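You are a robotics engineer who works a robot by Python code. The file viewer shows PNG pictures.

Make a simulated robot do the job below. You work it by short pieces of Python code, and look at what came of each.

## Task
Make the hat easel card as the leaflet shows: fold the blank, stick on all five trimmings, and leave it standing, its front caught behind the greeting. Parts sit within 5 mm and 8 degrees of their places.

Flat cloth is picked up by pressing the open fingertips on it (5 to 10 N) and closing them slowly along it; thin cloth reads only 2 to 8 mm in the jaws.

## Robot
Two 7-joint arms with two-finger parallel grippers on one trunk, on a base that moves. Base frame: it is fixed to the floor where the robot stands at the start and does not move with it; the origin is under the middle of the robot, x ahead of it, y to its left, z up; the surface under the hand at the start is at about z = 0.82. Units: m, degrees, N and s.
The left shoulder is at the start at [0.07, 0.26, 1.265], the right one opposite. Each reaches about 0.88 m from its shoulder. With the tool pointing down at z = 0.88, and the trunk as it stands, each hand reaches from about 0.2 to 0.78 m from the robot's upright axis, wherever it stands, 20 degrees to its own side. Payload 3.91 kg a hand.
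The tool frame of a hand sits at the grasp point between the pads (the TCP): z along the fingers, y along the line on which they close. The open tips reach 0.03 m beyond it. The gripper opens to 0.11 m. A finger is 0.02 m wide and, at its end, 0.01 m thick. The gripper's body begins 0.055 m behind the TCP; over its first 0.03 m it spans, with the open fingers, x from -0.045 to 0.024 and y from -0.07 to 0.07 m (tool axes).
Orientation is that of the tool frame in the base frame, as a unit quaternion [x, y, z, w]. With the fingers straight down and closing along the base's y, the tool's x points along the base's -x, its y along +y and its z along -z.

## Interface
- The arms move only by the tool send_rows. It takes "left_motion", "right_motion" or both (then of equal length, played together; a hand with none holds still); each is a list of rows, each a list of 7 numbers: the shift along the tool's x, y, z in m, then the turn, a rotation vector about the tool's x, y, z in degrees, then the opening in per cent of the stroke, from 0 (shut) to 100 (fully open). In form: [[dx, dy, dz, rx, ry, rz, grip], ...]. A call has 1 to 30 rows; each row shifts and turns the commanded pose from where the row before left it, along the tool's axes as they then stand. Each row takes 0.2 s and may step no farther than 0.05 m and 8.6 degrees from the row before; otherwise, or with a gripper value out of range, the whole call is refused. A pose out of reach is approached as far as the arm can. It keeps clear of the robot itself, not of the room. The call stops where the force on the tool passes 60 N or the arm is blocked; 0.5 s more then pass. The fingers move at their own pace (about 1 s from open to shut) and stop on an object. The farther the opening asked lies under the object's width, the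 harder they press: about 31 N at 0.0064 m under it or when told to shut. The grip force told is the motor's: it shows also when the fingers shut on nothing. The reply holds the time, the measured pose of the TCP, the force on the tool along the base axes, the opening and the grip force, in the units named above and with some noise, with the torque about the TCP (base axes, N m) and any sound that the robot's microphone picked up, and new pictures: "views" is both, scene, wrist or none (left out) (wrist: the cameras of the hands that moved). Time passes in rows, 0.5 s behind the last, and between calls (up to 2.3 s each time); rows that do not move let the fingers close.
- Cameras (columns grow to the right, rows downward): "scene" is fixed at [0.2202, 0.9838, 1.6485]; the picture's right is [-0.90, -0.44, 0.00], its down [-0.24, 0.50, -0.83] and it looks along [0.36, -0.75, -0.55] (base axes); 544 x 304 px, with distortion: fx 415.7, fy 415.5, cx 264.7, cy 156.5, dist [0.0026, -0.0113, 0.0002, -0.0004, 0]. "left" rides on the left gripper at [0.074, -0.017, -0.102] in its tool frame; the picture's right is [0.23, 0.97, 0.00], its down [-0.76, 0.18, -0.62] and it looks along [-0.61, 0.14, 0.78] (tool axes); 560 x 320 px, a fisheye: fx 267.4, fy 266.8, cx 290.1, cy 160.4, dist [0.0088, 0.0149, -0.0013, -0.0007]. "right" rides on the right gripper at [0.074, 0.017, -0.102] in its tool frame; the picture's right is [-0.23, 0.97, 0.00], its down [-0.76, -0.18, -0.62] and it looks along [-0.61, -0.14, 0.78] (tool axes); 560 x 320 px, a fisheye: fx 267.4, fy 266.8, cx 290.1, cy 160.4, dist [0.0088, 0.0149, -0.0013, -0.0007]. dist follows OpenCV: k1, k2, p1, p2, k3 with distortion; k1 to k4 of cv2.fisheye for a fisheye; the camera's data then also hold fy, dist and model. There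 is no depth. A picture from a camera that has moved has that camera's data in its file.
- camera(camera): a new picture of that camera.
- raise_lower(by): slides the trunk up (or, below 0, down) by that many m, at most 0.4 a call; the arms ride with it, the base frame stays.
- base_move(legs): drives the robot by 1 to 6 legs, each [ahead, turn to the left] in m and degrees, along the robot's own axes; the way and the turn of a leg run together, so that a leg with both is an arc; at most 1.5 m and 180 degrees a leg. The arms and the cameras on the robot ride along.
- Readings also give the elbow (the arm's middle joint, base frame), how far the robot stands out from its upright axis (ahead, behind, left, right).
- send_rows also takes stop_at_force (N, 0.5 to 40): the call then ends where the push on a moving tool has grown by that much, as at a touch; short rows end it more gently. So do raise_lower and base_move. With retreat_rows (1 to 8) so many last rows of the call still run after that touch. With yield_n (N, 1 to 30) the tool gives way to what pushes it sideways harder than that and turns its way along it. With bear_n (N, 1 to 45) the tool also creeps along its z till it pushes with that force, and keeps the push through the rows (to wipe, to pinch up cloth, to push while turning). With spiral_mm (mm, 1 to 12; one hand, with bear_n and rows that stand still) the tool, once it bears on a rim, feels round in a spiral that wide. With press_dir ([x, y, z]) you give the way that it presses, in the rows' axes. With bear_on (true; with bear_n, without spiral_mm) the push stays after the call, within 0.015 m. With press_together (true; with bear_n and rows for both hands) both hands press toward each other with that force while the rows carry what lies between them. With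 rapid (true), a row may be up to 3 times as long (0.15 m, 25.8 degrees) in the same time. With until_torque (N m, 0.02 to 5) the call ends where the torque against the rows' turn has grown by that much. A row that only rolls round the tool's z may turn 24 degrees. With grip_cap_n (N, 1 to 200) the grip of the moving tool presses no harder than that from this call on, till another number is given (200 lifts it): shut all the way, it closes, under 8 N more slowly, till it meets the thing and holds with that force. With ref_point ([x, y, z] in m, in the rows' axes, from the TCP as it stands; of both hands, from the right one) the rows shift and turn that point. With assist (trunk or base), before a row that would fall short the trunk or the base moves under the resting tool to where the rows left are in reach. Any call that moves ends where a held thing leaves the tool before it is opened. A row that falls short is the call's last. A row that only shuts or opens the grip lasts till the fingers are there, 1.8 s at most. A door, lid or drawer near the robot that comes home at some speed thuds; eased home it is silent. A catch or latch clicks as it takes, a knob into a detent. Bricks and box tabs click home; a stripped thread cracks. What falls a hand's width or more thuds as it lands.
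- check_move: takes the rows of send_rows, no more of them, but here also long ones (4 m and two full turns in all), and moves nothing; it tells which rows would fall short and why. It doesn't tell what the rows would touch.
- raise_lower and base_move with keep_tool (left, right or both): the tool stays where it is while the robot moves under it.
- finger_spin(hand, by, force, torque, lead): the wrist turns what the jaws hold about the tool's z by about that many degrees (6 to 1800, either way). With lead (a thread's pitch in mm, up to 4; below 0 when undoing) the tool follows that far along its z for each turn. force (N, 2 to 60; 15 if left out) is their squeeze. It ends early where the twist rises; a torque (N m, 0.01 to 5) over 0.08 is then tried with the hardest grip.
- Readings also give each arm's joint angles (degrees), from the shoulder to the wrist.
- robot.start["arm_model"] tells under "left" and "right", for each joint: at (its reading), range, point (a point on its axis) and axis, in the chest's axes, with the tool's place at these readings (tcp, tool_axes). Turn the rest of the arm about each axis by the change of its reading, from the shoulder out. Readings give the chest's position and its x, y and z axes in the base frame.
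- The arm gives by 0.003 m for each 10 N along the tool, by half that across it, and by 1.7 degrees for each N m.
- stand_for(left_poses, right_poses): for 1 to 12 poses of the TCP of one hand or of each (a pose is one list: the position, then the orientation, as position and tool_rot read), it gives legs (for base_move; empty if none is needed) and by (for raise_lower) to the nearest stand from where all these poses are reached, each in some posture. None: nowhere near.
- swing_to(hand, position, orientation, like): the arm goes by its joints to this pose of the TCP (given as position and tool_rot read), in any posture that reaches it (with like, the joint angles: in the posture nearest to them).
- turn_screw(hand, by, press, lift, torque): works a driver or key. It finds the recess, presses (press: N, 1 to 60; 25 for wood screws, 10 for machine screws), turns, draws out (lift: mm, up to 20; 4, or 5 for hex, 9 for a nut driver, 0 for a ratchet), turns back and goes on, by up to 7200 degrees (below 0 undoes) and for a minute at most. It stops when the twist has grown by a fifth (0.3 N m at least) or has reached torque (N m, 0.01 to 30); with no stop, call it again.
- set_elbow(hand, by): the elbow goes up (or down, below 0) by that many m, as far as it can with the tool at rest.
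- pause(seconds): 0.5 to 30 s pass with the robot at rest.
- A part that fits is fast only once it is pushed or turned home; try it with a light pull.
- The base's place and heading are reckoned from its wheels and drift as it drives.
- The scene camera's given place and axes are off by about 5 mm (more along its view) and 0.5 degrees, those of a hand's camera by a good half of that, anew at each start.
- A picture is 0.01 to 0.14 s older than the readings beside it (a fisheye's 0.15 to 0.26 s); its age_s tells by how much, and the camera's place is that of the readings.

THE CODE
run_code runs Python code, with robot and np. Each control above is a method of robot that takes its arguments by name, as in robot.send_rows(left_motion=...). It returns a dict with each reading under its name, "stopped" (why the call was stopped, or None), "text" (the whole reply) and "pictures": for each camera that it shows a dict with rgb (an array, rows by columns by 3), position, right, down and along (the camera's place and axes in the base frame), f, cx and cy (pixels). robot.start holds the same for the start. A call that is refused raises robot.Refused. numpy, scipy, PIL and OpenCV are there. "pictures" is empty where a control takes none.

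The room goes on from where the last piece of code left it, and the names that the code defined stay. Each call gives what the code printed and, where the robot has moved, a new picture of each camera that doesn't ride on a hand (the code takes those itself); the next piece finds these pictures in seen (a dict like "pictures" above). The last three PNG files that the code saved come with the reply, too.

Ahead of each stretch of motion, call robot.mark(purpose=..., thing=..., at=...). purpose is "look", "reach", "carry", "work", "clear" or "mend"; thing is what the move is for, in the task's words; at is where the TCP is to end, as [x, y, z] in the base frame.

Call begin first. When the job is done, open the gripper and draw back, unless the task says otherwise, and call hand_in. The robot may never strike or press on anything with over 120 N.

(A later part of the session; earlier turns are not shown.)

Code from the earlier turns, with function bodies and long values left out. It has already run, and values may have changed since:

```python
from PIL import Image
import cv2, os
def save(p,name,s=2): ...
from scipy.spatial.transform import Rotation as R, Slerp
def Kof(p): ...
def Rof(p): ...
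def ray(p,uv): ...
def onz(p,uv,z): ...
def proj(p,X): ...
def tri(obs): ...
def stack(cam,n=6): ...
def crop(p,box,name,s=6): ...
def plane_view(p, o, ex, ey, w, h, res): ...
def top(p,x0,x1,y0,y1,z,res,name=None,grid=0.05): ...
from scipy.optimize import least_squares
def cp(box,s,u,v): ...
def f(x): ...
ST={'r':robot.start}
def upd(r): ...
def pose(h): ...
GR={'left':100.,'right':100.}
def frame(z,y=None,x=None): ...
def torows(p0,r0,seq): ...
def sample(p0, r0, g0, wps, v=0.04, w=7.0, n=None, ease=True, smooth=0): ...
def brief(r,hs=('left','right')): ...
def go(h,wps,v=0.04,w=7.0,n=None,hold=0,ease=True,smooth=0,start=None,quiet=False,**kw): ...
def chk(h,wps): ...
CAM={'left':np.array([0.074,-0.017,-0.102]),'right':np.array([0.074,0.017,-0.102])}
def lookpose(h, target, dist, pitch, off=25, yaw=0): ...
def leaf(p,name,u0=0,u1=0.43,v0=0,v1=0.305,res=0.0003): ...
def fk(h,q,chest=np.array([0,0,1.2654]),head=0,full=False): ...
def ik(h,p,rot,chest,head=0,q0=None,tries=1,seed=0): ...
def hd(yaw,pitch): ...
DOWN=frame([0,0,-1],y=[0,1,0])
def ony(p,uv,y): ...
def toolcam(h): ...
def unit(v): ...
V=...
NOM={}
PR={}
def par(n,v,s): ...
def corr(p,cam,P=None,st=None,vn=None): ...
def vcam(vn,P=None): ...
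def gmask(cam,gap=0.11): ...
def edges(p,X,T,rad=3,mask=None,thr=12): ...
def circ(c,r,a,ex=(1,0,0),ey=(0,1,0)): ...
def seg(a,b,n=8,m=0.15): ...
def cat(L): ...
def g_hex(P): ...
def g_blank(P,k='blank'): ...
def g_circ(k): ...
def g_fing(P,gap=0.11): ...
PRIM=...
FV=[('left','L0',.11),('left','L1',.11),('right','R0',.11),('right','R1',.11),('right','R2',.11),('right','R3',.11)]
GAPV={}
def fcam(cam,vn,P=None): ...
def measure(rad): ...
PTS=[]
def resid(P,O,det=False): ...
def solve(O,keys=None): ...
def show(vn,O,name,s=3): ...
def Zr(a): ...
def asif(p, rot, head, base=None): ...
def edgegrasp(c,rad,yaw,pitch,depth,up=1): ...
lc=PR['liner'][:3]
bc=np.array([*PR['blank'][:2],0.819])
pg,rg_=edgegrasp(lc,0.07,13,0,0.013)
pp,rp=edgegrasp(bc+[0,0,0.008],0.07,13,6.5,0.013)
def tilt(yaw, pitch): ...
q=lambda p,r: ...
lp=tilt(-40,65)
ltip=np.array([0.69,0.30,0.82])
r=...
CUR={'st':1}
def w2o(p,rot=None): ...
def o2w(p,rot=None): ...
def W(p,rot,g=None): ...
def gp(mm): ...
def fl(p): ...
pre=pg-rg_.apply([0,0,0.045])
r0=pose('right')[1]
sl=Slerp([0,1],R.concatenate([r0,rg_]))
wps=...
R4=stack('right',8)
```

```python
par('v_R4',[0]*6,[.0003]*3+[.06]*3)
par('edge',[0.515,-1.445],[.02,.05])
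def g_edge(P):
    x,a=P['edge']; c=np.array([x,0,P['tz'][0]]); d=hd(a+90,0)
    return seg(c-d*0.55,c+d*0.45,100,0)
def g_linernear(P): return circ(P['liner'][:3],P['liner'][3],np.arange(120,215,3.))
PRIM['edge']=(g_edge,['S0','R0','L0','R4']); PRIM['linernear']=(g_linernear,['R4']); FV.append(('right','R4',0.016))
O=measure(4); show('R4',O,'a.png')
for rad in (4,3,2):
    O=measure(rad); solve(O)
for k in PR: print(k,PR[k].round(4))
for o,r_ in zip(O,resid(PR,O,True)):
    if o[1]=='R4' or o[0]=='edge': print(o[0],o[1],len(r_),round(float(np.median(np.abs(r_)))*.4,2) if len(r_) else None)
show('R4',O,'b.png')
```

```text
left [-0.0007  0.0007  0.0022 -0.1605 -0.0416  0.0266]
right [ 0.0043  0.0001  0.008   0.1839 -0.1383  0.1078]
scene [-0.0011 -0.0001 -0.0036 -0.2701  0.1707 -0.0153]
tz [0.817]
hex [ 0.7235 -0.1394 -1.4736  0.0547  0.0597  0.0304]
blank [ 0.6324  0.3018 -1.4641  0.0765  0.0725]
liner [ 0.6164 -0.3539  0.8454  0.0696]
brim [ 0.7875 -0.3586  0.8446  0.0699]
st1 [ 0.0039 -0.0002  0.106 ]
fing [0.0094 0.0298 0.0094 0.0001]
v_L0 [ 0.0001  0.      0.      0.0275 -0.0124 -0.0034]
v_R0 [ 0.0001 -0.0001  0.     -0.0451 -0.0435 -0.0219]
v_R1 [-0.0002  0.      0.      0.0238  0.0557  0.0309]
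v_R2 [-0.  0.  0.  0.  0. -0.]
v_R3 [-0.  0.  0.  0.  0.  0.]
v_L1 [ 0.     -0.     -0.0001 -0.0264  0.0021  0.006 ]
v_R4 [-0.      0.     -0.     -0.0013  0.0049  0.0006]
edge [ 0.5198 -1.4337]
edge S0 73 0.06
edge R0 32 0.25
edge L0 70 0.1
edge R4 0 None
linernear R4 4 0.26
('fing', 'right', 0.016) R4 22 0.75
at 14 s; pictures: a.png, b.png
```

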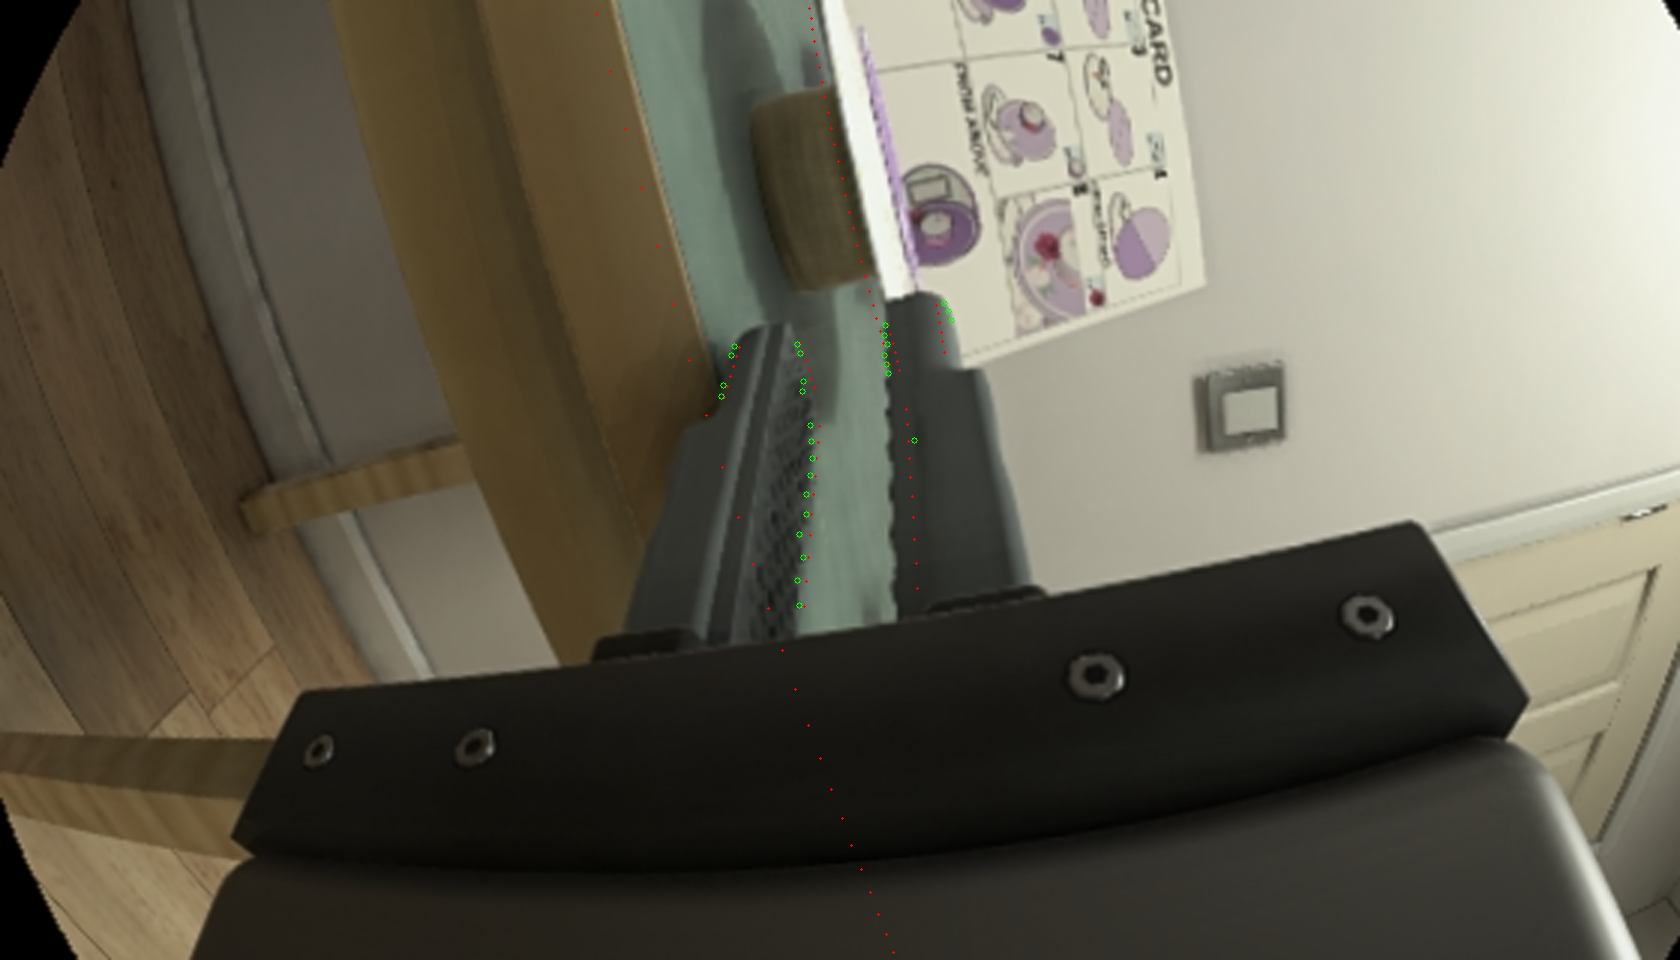

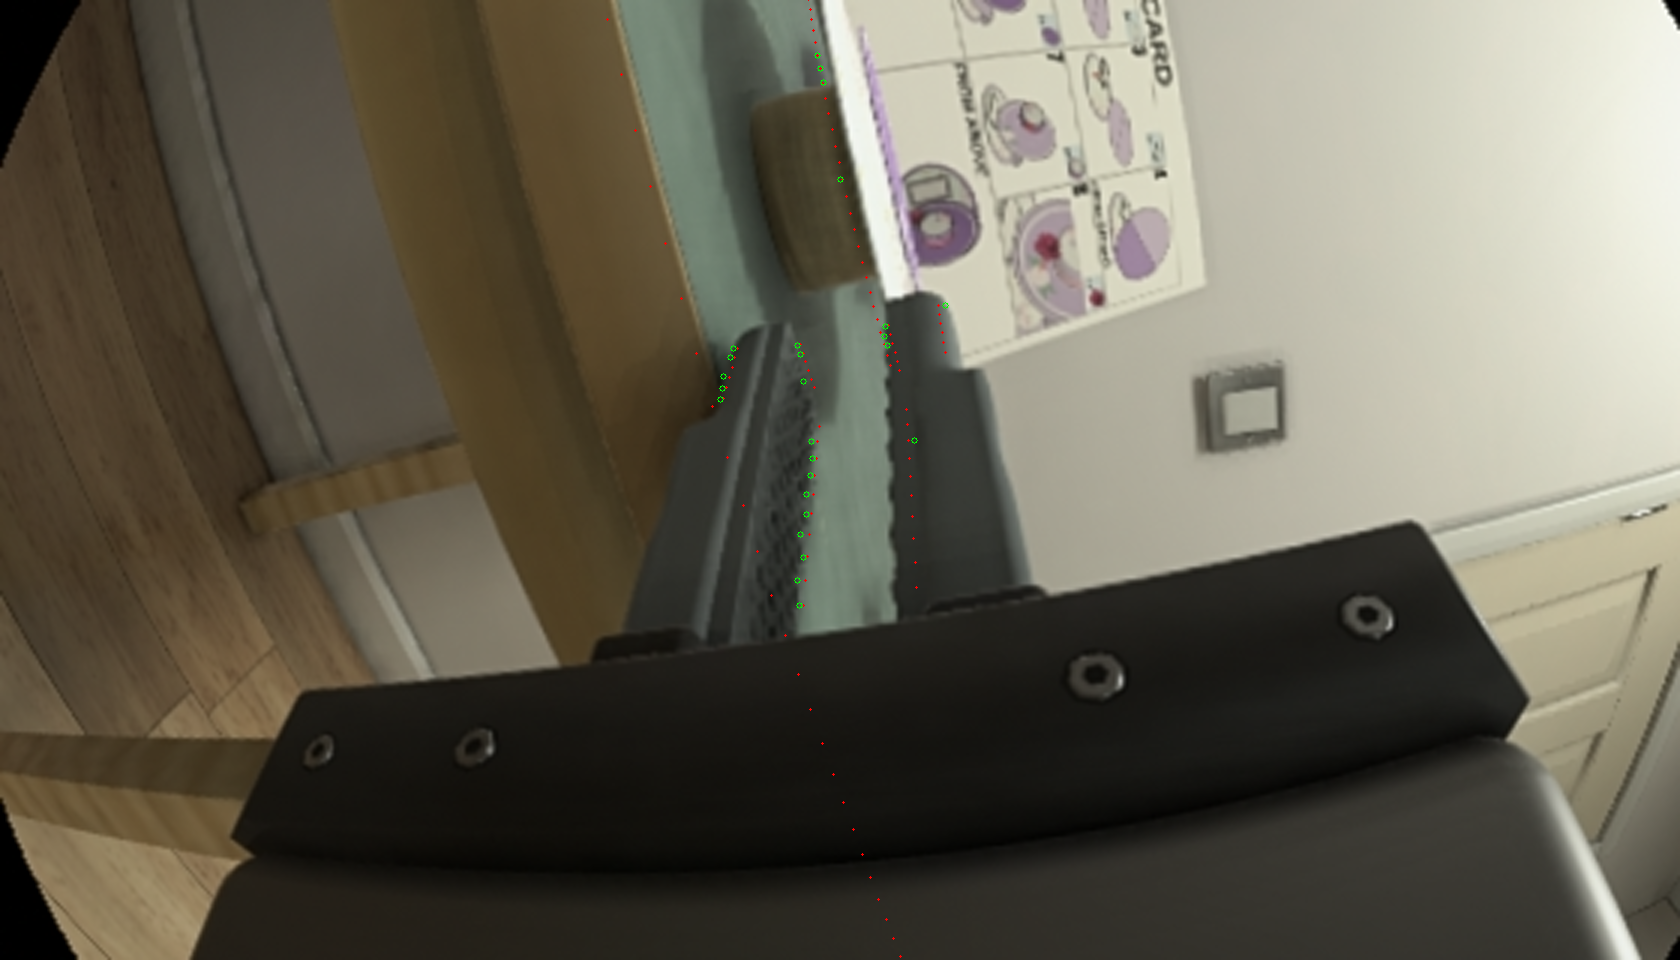

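```python
par('fgap',[0.0005],[.001])
def g_fing(P,gap=0.11,cam='right'):
    w,zt,t,x0=P['fing']; L=[]; yc=CAM[cam][1]
    for s_ in (1,-1):
        y=s_*(gap/2+P['fgap'][0]); seen_in=(s_*y>s_*yc)   # inner face is seen
        seen_out=(s_*yc>s_*y+t)
        L+=[seg([x0+(-w if seen_in else w),y,-.02],[x0+(-w if seen_in else w),y,.024],10,0),
            seg([x0-w,y,zt],[x0+w,y,zt],6,.25) if seen_in and gap>0.05 else seg([x0+w,y+s_*.001,zt],[x0+w,y+s_*.005,zt],6,0),
            seg([x0+(-w if seen_out else w),y+s_*t,.008],[x0+(-w if seen_out else w),y+s_*t,.024],6,0)]
    return cat(L)
RADX={}
def measure(rad,only=None):
    O=[]
    for k,(g,vs) in PRIM.items():
        X,T=g(PR)
        for vn in vs:
            if only and vn not in only: continue
            e,n,ok=edges(vcam(vn),X,T,rad+RADX.get(vn,0),gmask(V[vn][1],GAPV.get(vn,.11))); O.append((k,vn,e,n,ok))
    for cam,vn,gap in FV:
        if only and vn not in only: continue
        X,T=g_fing(PR,gap,cam); e,n,ok=edges(fcam(cam,vn),X,T,rad+1,None,6); O.append((('fing',cam,gap),vn,e,n,ok))
    return O
def resid(P,O,det=False):
    out=[]; C={vn:vcam(vn,P) for vn in {o[1] for o in O}|{o[1] for o in PTS}}; G={}
    for k,vn,e,n,ok in O:
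        if isinstance(k,tuple): u=proj(corr(NOM[k[1]],k[1],P),g_fing(P,k[2],k[1])[0]); w=0.4
        else:
            if k not in G: G[k]=PRIM[k][0](P)[0]
            u=proj(C[vn],G[k]); w=1
        out.append(((u-e)*n).sum(1)[ok]*w/0.4)
    for g,vn,uv in PTS: out.append((proj(C[vn],g(P))-uv).ravel()/0.3)
    return out if det else np.concatenate(out)
def show(vn,O,name,s=3):
    im=cv2.resize(V[vn][0]['rgb'],None,fx=s,fy=s,interpolation=cv2.INTER_CUBIC)
    for k,v_,e,n,ok in O:
        if v_!=vn: continue
        u=proj(corr(NOM[k[1]],k[1]),g_fing(PR,k[2],k[1])[0]) if isinstance(k,tuple) else proj(vcam(vn),PRIM[k][0](PR)[0])
        for a,b_,o in zip(u,e,ok):
            if np.abs(a).max()<2000: cv2.circle(im,tuple(((a+.5)*s-.5).round().astype(int).tolist()),1,(255,0,0),-1)
            if o: cv2.circle(im,tuple(((b_+.5)*s-.5).round().astype(int).tolist()),3,(0,255,0),1)
    Image.fromarray(im).save(name)
def g_edge4(P):
    x,a=P['edge']; c=np.array([x,0,P['tz'][0]]); d=hd(a+90,0)
    return seg(c-d*0.36,c-d*0.32,30,0)
PRIM['edge']=(g_edge,['S0','R0','L0']); PRIM['edge4']=(g_edge4,['R4'])
O=measure(2); PR['tz']+=.0025; PR['liner'][2]+=.0025; O2=measure(3,['R4']); O=[o for o in O if o[1]!='R4']+O2; solve(O); solve(O)
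for rad in (3,2):
    O=measure(rad); solve(O)
for k in PR: print(k,PR[k].round(4))
for o,r_ in zip(O,resid(PR,O,True)): print(o[0],o[1],len(r_),round(float(np.median(np.abs(r_)))*.4,2) if len(r_) else None,end=' | ')
show('R4',O,'b.png')
```

```text
left [-0.0005  0.0011 -0.0003 -0.0871 -0.1012  0.0277]
right [ 0.0048  0.0001  0.0057  0.1237 -0.2882  0.05  ]
scene [-0.0016 -0.0006 -0.0051 -0.2306  0.2494 -0.0764]
tz [0.8185]
hex [ 0.7223 -0.1402 -1.4831  0.0547  0.0596  0.0304]
blank [ 0.6312  0.3014 -1.4819  0.0765  0.0725]
liner [ 0.6147 -0.3541  0.8484  0.0695]
brim [ 0.786  -0.3591  0.8468  0.0699]
st1 [ 0.0045 -0.0005  0.145 ]
fing [0.0097 0.03   0.0093 0.0003]
v_L0 [ 0.0001  0.0001  0.0001  0.0182 -0.034   0.0144]
v_R0 [ 0.0001 -0.      0.     -0.0409 -0.0361 -0.0232]
v_R1 [-0.0002 -0.      0.      0.0165  0.0526  0.0259]
v_R2 [ 0. -0.  0. -0. -0.  0.]
v_R3 [-0. -0.  0. -0.  0. -0.]
v_L1 [-0.     -0.     -0.0001 -0.0187  0.0283 -0.0125]
v_R4 [ 0.0001  0.     -0.0001  0.0018  0.0144  0.0003]
edge [ 0.5187 -1.4301]
fgap [0.001]
hex S0 108 0.06 | hex L0 12 0.1 | hex R0 55 0.09 | hex R1 73 0.1 | hex L1 80 0.08 | blank S0 104 0.07 | blank L0 19 0.09 | blank L1 84 0.07 | liner S0 60 0.11 | liner L0 60 0.11 | liner R0 60 0.11 | liner R1 32 0.06 | liner L1 30 0.1 | brim S0 60 0.16 | brim R0 31 0.14 | brim R1 60 0.17 | brim L1 60 0.08 | edge S0 73 0.07 | edge R0 42 0.24 | edge L0 71 0.1 | linernear R4 18 0.09 | edge4 R4 30 0.05 | ('fing', 'left', 0.11) L0 44 0.04 | ('fing', 'left', 0.11) L1 44 0.04 | ('fing', 'right', 0.11) R0 44 0.08 | ('fing', 'right', 0.11) R1 44 0.06 | ('fing', 'right', 0.11) R2 44 0.07 | ('fing', 'right', 0.11) R3 43 0.08 | ('fing', 'right', 0.016) R4 40 0.18 |
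at 14 s; pictures: b.png
```

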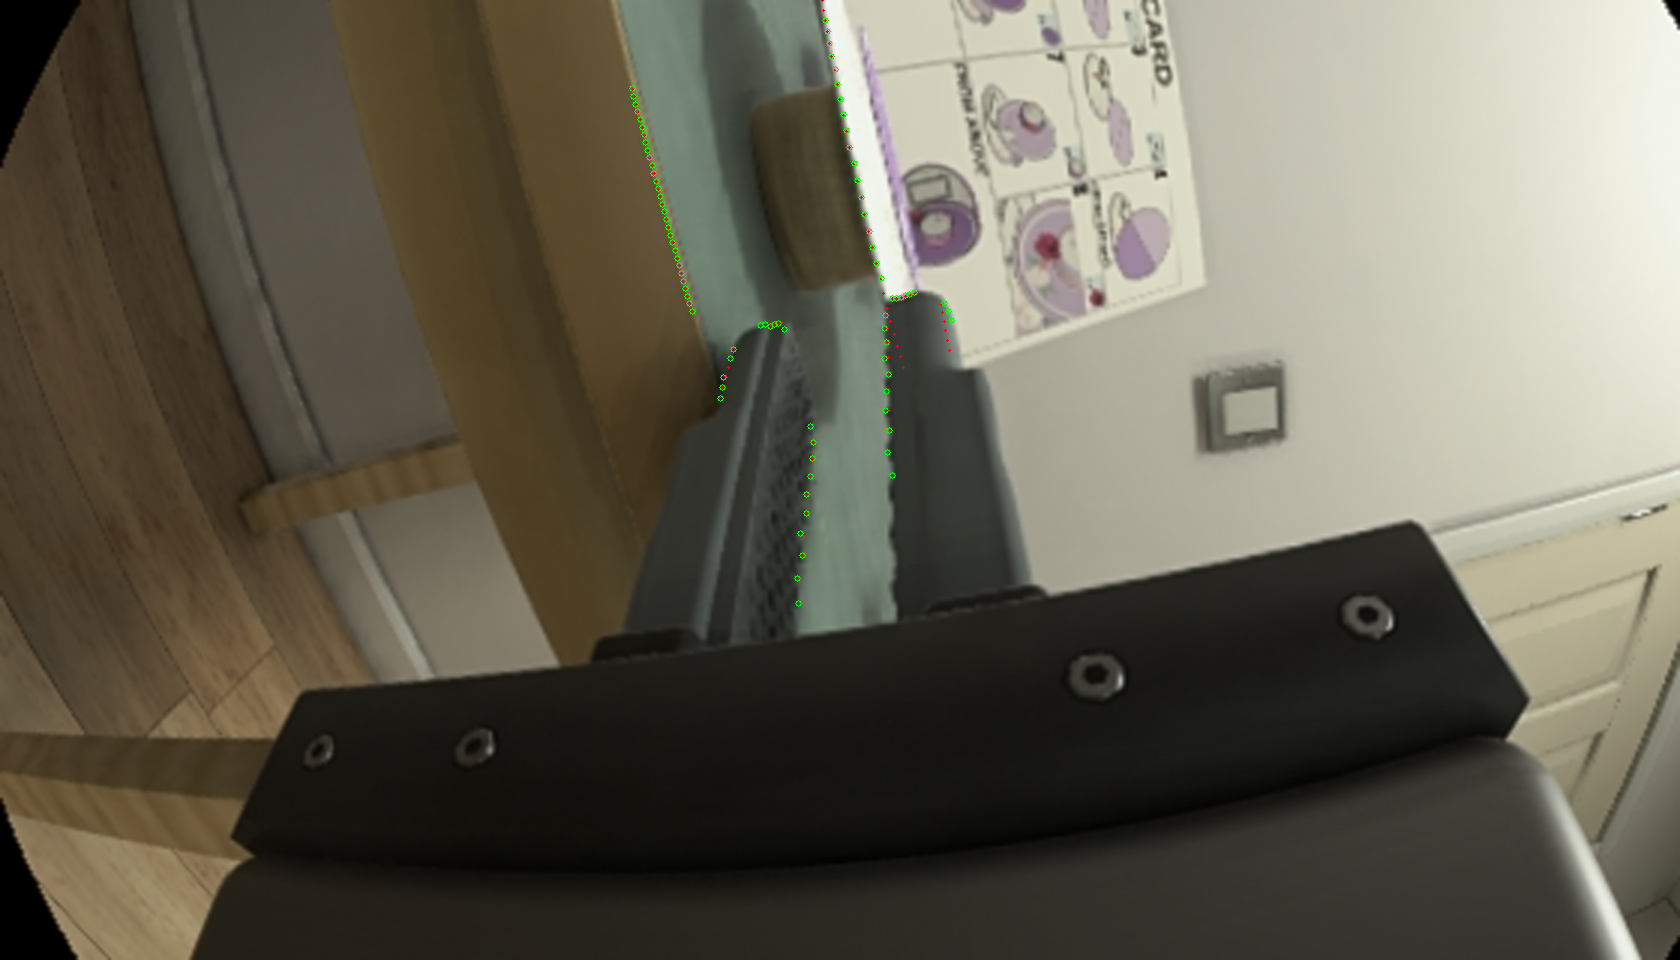

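```python
def settle(n=8):
    rs=[robot.camera(camera='scene') for i in range(n)]
    r=dict(rs[-1])
    if 'left_position' not in r: return None
    for h in ('left','right'):
        r[h+'_position']=np.mean([x[h+'_position'] for x in rs],0).round(5)
        r[h+'_tool_rot']=R.from_quat([x[h+'_tool_rot'] for x in rs]).mean().as_quat()
        r[h+'_force']=np.mean([x[h+'_force'] for x in rs],0).round(2)
    ST['r']=r; return r
r=settle(); print(r is not None, ST['r']['right_position'])
lc=PR['liner'][:3].copy()
pg,rg_=edgegrasp(lc+[0,0,0.001],0.0697,13,0,0.013)
robot.mark(purpose='reach',thing='liner (patterned disc)',at=fl(w2o(pg)))
go('right',[W(pg-rg_.apply([0,0,0.025]),rg_),W(pg,rg_)],v=0.015,hold=1)
settle(); print(o2w(pose('right')[0])-pg)
R5=stack('right',6); save(R5,'a.png',2)
```

```text
False [0.4835, -0.3837, 0.8428]
t 15.1 stopped: None
  right p [0.5268, -0.3729, 0.8512] z [ 0.976  0.218 -0.001] F [0.0, -0.1, 1.4] T [0.01, -0.03, 0.0] gap 0.016 gf 0.0 q [-17.4, 58.5, -68.3, 107.9, 71.0, 14.8, 130.0]
  > right joints allow a turn about the tool's z of: [40.0, -300.0]
[0.00195935 0.00098416 0.00182622]
at 15 s; pictures: scene, a.png
```

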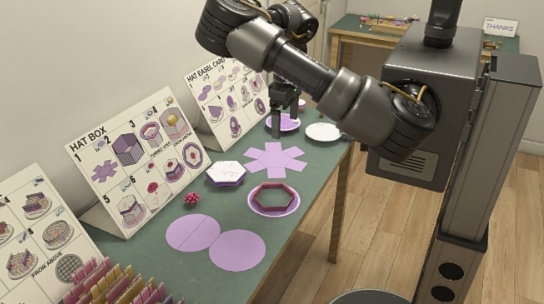

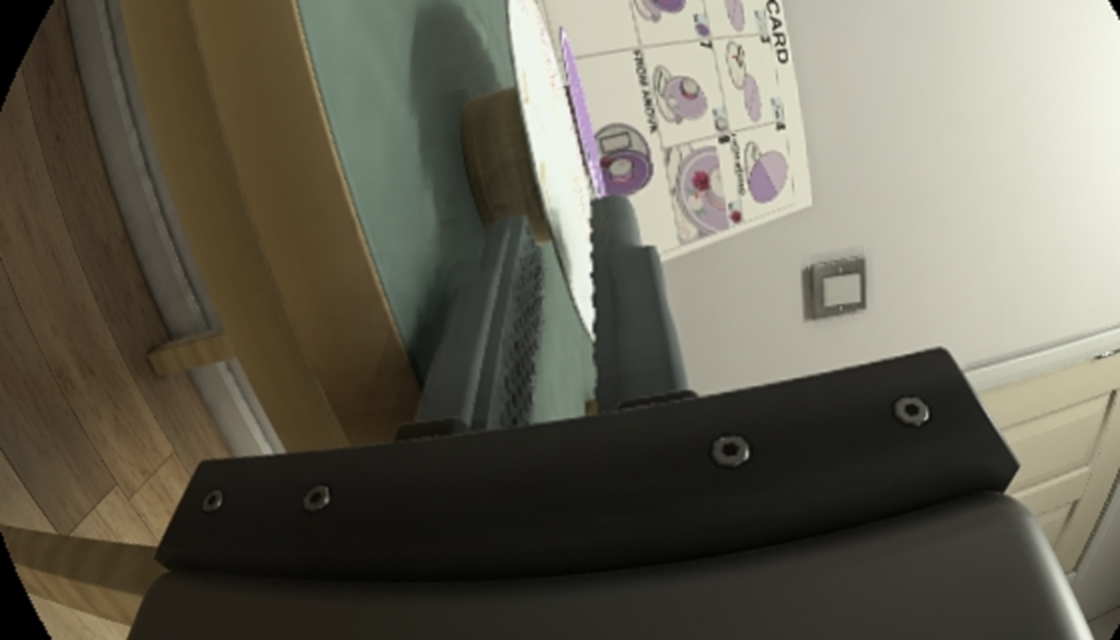

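```python
ps=[robot.camera(camera='right')['pictures']['right'] for i in range(10)]
print(np.array([p['position'] for p in ps]).std(0), np.array([p['along'] for p in ps]).std(0))
def campose(h,p):
    M=Rof(p)@Rof(NOM[h]).T; return p['position']-M@CAM[h], R.from_matrix(M)
for nm,p in (('R4',R4),('R5',R5)):
    a,b_=campose('right',p); print(nm,a.round(4),b_.apply([0,0,1]).round(4),b_.apply([0,1,0]).round(4))
print(w2o(pre),w2o(pg))
def settle(hs=('left','right'),n=8):
    r=dict(ST['r']); out={}
    for h in hs:
        p=stack(h,n); a,b_=campose(h,p); r[h+'_position']=a.round(5); r[h+'_tool_rot']=b_.as_quat(); out[h]=p
    ST['r']=r; return out
settle(('right',))
r=upd(robot.send_rows(right_motion=[[0,0,0,0,0,0,0]]*3)); GR['right']=0; brief(r,('right',))
R6=settle(('right',))['right']; save(R6,'a.png',2)
```

```text
[0. 0. 0.] [0. 0. 0.]
R4 [ 0.4825 -0.3831  0.8425] [0.9756 0.2196 0.0015] [-0.0031  0.0073  1.    ]
R5 [ 0.526  -0.3738  0.8516] [0.9758 0.2186 0.0005] [-0.0002 -0.0015  1.    ]
[ 0.48260613 -0.38369332  0.84526675] [ 0.52483816 -0.3738792   0.84937378]
t 16.1 stopped: None
  right p [0.5269, -0.3733, 0.851] z [ 0.976  0.218 -0.003] F [-0.4, 0.4, -0.8] T [0.02, -0.02, -0.01] gap 0.0 gf 30.0 q [-17.4, 58.5, -68.3, 107.8, 71.0, 14.8, 130.1]
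  > right joints allow a turn about the tool's z of: [40.0, -300.0]
at 16 s; pictures: scene, a.png
```

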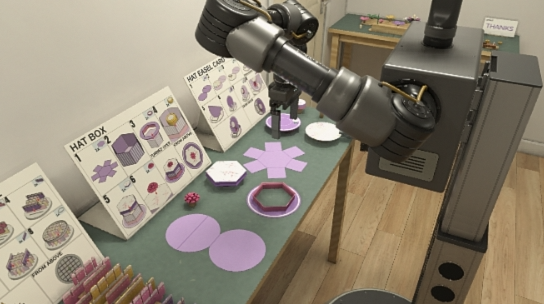

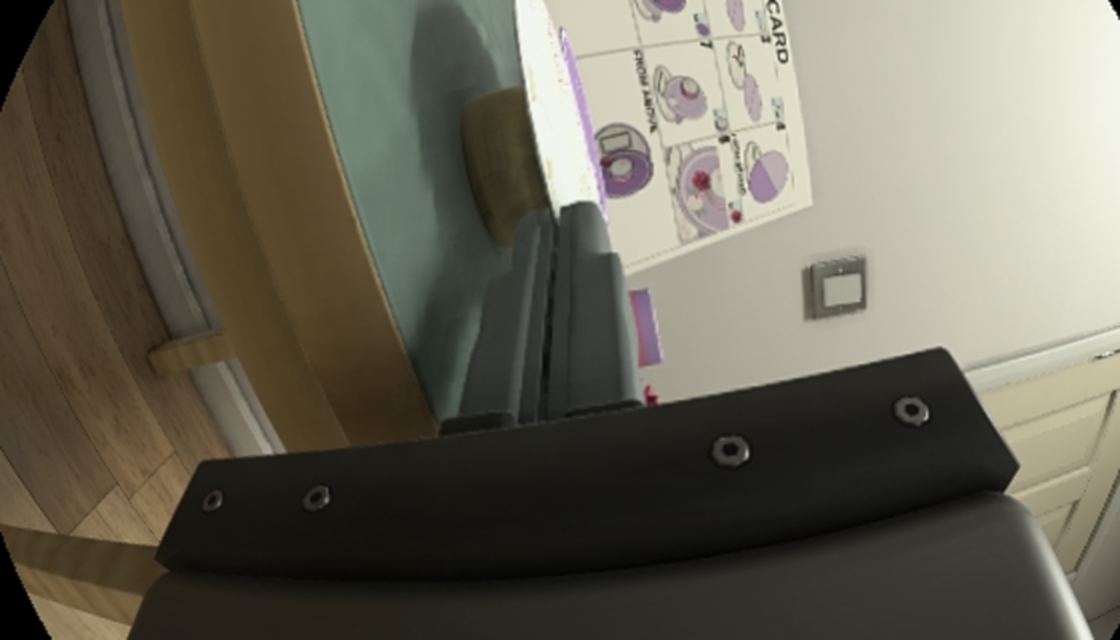

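```python
def drive_end(start,legs):
    x,y,a=start
    for d,t in legs:
        n=50
        for i in range(n):
            a+=t/n/2; x+=d/n*np.cos(np.radians(a)); y+=d/n*np.sin(np.radians(a)); a+=t/n/2
    return np.array([x,y,a])
def two_arcs(goal,sign=-1,t0=-60):
    st=ST['r']['robot x, y, heading']
    def L(x): return [[x[0],x[2]],[x[1],goal[2]-st[2]-x[2]]]
    s_=least_squares(lambda x:np.r_[(drive_end(st,L(x))[:2]-goal[:2])*100,(x[0]-x[1])*3],[0.15*sign,0.15*sign,t0],x_scale=[.1,.1,30])
    return [[round(float(a),3),round(float(b_),1)] for a,b_ in L(s_.x)]
W1=np.array([0.08,0.18,20]); legs=two_arcs(W1); print(legs,drive_end(ST['r']['robot x, y, heading'],legs))
LP=frame([0.22,-0.33,-0.92],x=[0,-1,0])
ltip=np.array([0.69,0.312,0.82])
a=asif(ltip+[0,0,0.15]-LP.apply([0,0,.03]),LP,W1[2],W1[:2]); b=asif(ltip-LP.apply([0,0,.03]),LP,W1[2],W1[:2]); print(a[0])
chk('left',[(a[0]+[0,0,.08],a[1],None),(*a,None),(*b,None)])
a2=asif(pp+[0,0,.06],rp,W1[2],W1[:2]); b2=asif(pp,rp,W1[2],W1[:2]); c2=asif(pp-rp.apply([0,0,.04]),rp,W1[2],W1[:2]); print(a2[0])
chk('right',[(pose('right')[0]+[0,0,.06],None,None),(np.array([0.56,-0.30,0.97]),None,None),(*a2,None),(*b2,None),(*c2,None)])
```

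```text
[[-0.138, -113.0], [-0.138, 133.0]] [ 0.07972286  0.18021879 20.        ]
[ 0.83474838 -0.0692539   0.99754908]
every row is in reach
[ 0.6939905  -0.06026568  0.89684868]
every row is in reach
at 16 s; pictures: scene
```

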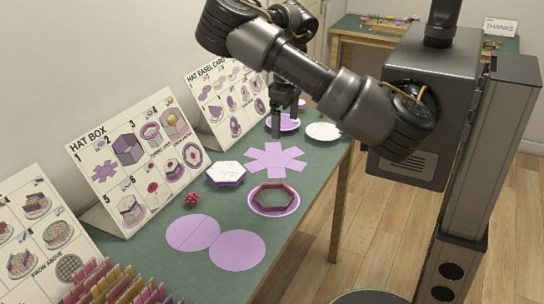

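```python
def go2(wl,wr,v=0.04,w=7.0,hold=0,smooth=0,n=None,quiet=False,**kw):
    pl_,rl_=pose('left'); pr_,rr_=pose('right')
    if n is None: n=max(len(sample(pl_,rl_,GR['left'],wl,v,w)),len(sample(pr_,rr_,GR['right'],wr,v,w)))
    a=sample(pl_,rl_,GR['left'],wl,v,w,n,True,smooth); b=sample(pr_,rr_,GR['right'],wr,v,w,n,True,smooth)
    a+=[a[-1]]*hold; b+=[b[-1]]*hold
    ra=torows(pl_,rl_,a); rb=torows(pr_,rr_,b)
    for i in range(0,len(ra),30):
        r=upd(robot.send_rows(left_motion=ra[i:i+30],right_motion=rb[i:i+30],**kw))
        if r['stopped']: break
    GR['left']=a[-1][2]; GR['right']=b[-1][2]
    if not quiet: brief(r)
    return r
settle()
robot.mark(purpose='carry',thing='liner (patterned disc)',at=fl(pp))
p0=pose('right')[0]
go2([(np.array([0.72,0.0,1.11]),a[1],0)],[(p0+[0,0,.05],None,None),(np.array([0.60,-0.28,0.97]),Zr(-10)*pose('right')[1],None)],smooth=1)
pp_=settle(); save(pp_['right'],'a.png',2); save(pp_['left'],'b.png',2)
```

```text
t 19.0 stopped: None
  left p [0.7213, 0.0004, 1.1085] z [ 0.095 -0.384 -0.918] F [0.0, 0.6, 0.9] T [-0.01, 0.03, -0.03] gap 0.0001 gf 24.1 q [107.1, 16.0, -95.9, 105.5, -61.4, 9.1, -108.0]
  right p [0.6001, -0.28, 0.9676] z [ 0.999  0.047 -0.001] F [0.7, 0.6, 0.4] T [-0.02, 0.0, -0.01] gap 0.0 gf 30.3 q [-8.6, 46.1, -63.8, 137.7, 69.3, -10.4, 92.0]
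  > left joints allow a turn about the tool's z of: [70.0, -280.0]
  > right joints allow a turn about the tool's z of: [80.0, -260.0]
at 19 s; pictures: scene, a.png, b.png
```

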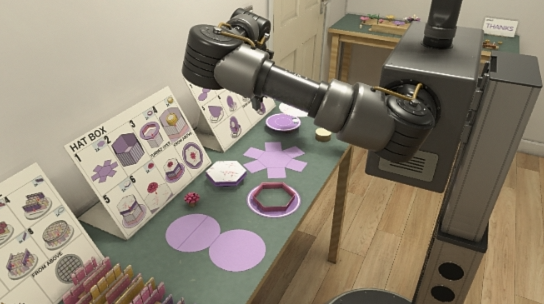

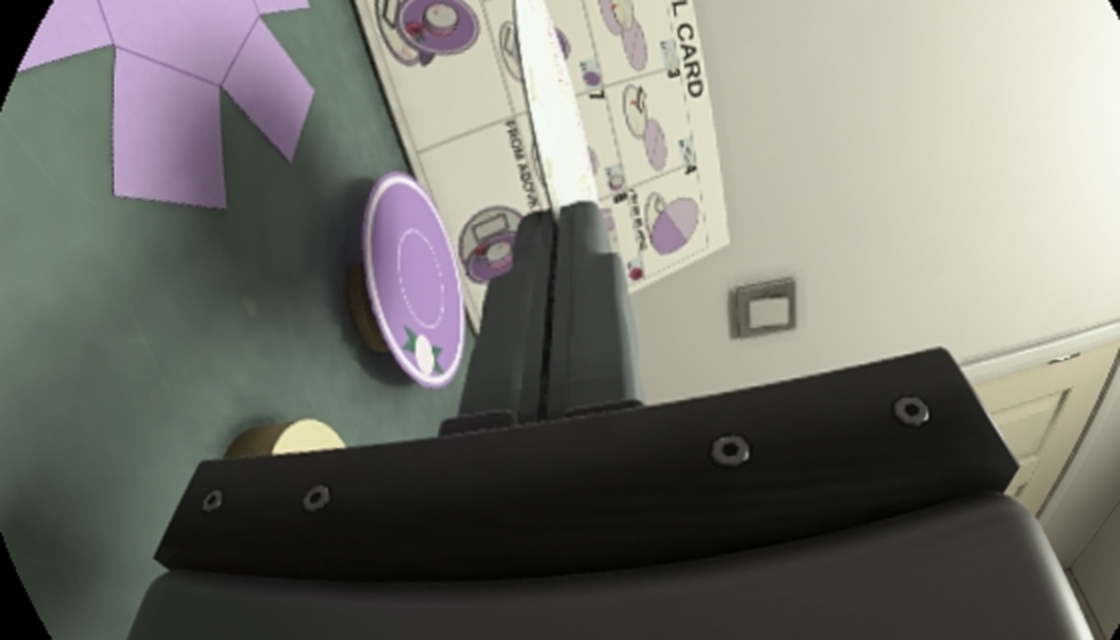

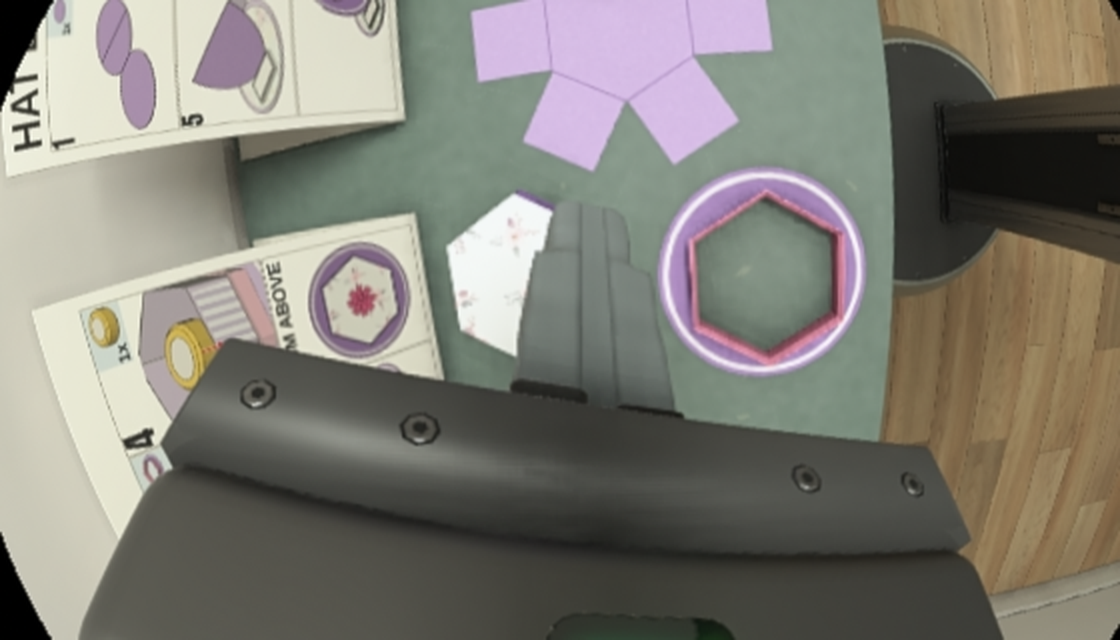

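```python
def addview(vn,p,cam,gap=None,prims=()):
    V[vn]=(p,cam,CUR['st'])
    if cam!='scene':
        par('v_'+vn,[0]*6,[.0003]*3+[.06]*3); GAPV[vn]=ST['r'][cam+'_finger_gap'] if gap is None else gap
    for k in prims: PRIM[k][1].append(vn)
addview('L2',pp_['left'],'left',prims=['hex','edge']); addview('R7',pp_['right'],'right',prims=['hex','brim'])
def legs_to(goal,back=None):
    x,y,a=ST['r']['robot x, y, heading']; d=np.array(goal[:2])-[x,y]; b=np.degrees(np.arctan2(d[1],d[0])); L=np.hypot(*d)
    wrap=lambda t:(t+180)%360-180
    opts=[[[0,wrap(b-a)],[L,0],[0,wrap(goal[2]-b)]],[[0,wrap(b+180-a)],[-L,0],[0,wrap(goal[2]-b-180)]]]
    o=min(opts,key=lambda o:abs(o[0][1])+abs(o[2][1]))
    return [[round(float(u),3),round(float(v),1)] for u,v in o if abs(u)>1e-3 or abs(v)>0.5]
legs=legs_to(W1); print(legs)
r=upd(robot.base_move(legs=legs)); brief(r); print(r['robot x, y, heading'],r['chest position'])
CUR['st']=2; par('st2',PR['st1'].copy(),[.01,.01,1.5])
pp_=settle(); save(pp_['right'],'a.png',2); save(pp_['left'],'b.png',2)
```

```text
[[0.0, -51.7], [-0.225, 0.0], [0.0, 71.7]]
t 26.2 stopped: None
  left p [0.553, 0.3428, 1.1103] z [ 0.217 -0.334 -0.917] F [0.3, -0.5, 0.2] T [0.0, -0.01, 0.04] gap 0.0001 gf 24.0 q [107.0, 16.1, -95.8, 105.5, -61.4, 9.1, -108.0]
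  right p [0.5332, 0.0371, 0.9671] z [ 0.928  0.373 -0.002] F [0.9, 0.2, -0.7] T [0.01, 0.05, 0.0] gap 0.0 gf 30.3 q [-8.8, 46.1, -63.7, 137.8, 69.2, -10.3, 92.1]
[0.081, 0.1723, 19.3] [0.0794, 0.1744, 1.2597]
at 26 s; pictures: scene, a.png, b.png
```

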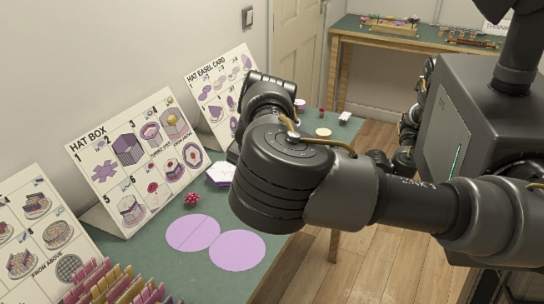

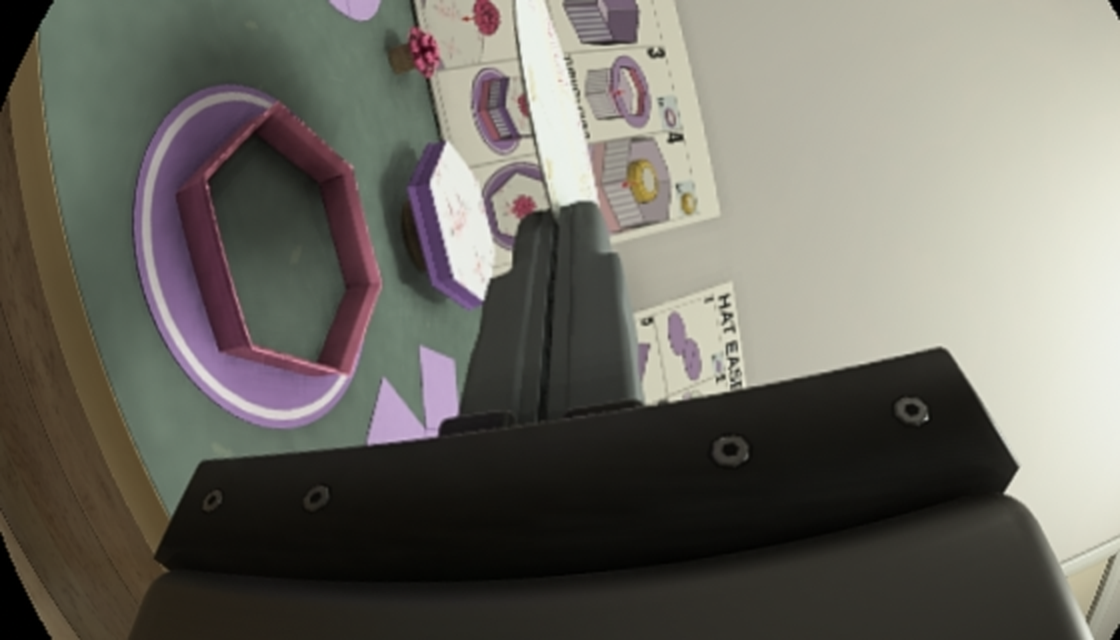

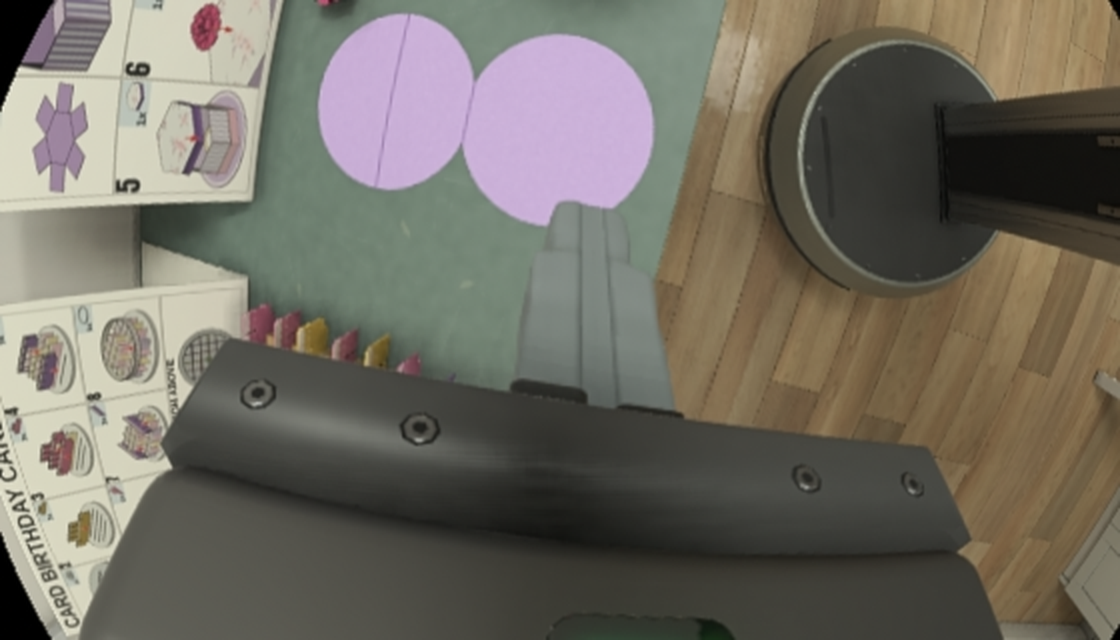

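```python
addview('L3',pp_['left'],'left',prims=['blank','edge']); 
par('ring',[0.631,0.067,0.8195,0.084],[.02,.02,.002,.01])
PRIM['ring']=(lambda P:circ(P['ring'][:3],P['ring'][3],np.arange(100,262,4.)),['S0','L0','L1','L2'])
addview('R8',pp_['right'],'right',prims=['ring','edge'])
def locate(st,views,rads=(10,6,3),extra=()):
    for rad in rads:
        O=measure(rad,views); solve(O,['st%d'%st,*extra])
    print('st',st,PR['st%d'%st].round(4))
    for o,r_ in zip(O,resid(PR,O,True)): print(o[0],o[1],len(r_),round(float(np.median(np.abs(r_)))*.4,2) if len(r_) else None,end=' | ')
    print(); return O
O=measure(4,['S0','L0','L1','L2']); solve(O,['ring'])
locate(2,['L3'])
for rad in (3,2,2):
    O=measure(rad); solve(O)
for k in PR: print(k,PR[k].round(4))
for o,r_ in zip(O,resid(PR,O,True)): print(o[0],o[1],len(r_),round(float(np.median(np.abs(r_)))*.4,2) if len(r_) else None,end=' | ')
show('L3',O,'a.png',2); show('R8',O,'b.png',2); show('R7',O,'c.png',2)
```

```text
st 2 [-0.0001  0.0019 -0.0639]
blank L3 95 0.11 | edge L3 20 0.42 | 
left [-0.0008  0.0018  0.0002 -0.1678 -0.0693 -0.0185]
right [ 0.0051  0.0006  0.0061 -0.0687 -0.3331 -0.0588]
scene [-0.0036 -0.0016 -0.0071 -0.2616  0.2486 -0.175 ]
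tz [0.818]
hex [ 0.7244 -0.1403 -1.3139  0.0546  0.0601  0.0304]
blank [ 0.6325  0.302  -1.3207  0.0767  0.0727]
liner [ 0.6166 -0.3546  0.8483  0.0696]
brim [ 0.7883 -0.3596  0.8467  0.07  ]
st1 [ 0.0038 -0.0009  0.1254]
fing [ 0.0097  0.0296  0.0092 -0.0005]
v_L0 [ 0.      0.      0.0001  0.0055 -0.0238 -0.0113]
v_R0 [ 0.0001 -0.      0.0001 -0.0294 -0.0286 -0.0325]
v_R1 [-0.0001 -0.      0.0001  0.0414  0.0383  0.0176]
v_R2 [ 0.  0. -0.  0. -0. -0.]
v_R3 [-0. -0.  0.  0. -0.  0.]
v_L1 [ 0.0001  0.0002  0.     -0.0036 -0.0212  0.0386]
v_R4 [ 0.0002  0.      0.0002  0.0009 -0.0164  0.0006]
edge [ 0.5203 -1.4069]
fgap [0.0009]
v_L2 [-0.0001 -0.0001 -0.0001 -0.0255  0.0334 -0.0271]
v_R7 [-0.0002 -0.0001 -0.0003 -0.0301  0.0731 -0.0178]
st2 [ 0.0016  0.0005 -0.0037]
v_L3 [ 0.      0.     -0.      0.0085 -0.0074  0.0084]
ring [0.6317 0.067  0.8195 0.081 ]
v_R8 [-0.     -0.     -0.     -0.0035  0.0137 -0.0054]
hex S0 108 0.07 | hex L0 11 0.25 | hex R0 55 0.1 | hex R1 73 0.15 | hex L1 80 0.14 | hex L2 59 0.1 | hex R7 37 0.27 | blank S0 104 0.05 | blank L0 17 0.16 | blank L1 84 0.1 | blank L3 95 0.05 | liner S0 60 0.1 | liner L0 60 0.12 | liner R0 60 0.13 | liner R1 32 0.06 | liner L1 30 0.17 | brim S0 60 0.18 | brim R0 30 0.14 | brim R1 60 0.21 | brim L1 60 0.12 | brim R7 38 0.54 | edge S0 73 0.06 | edge R0 44 0.19 | edge L0 71 0.08 | edge L2 34 0.09 | edge L3 20 0.3 | edge R8 11 0.39 | linernear R4 18 0.14 | edge4 R4 30 0.1 | ring S0 39 0.31 | ring L0 41 0.22 | ring L1 25 0.2 | ring L2 41 0.13 | ring R8 41 0.07 | ('fing', 'left', 0.11) L0 44 0.06 | ('fing', 'left', 0.11) L1 44 0.04 | ('fing', 'right', 0.11) R0 44 0.12 | ('fing', 'right', 0.11) R1 44 0.1 | ('fing', 'right', 0.11) R2 44 0.1 | ('fing', 'right', 0.11) R3 43 0.1 | ('fing', 'right', 0.016) R4 40 0.18 |
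at 26 s; pictures: a.png, b.png, c.png
```

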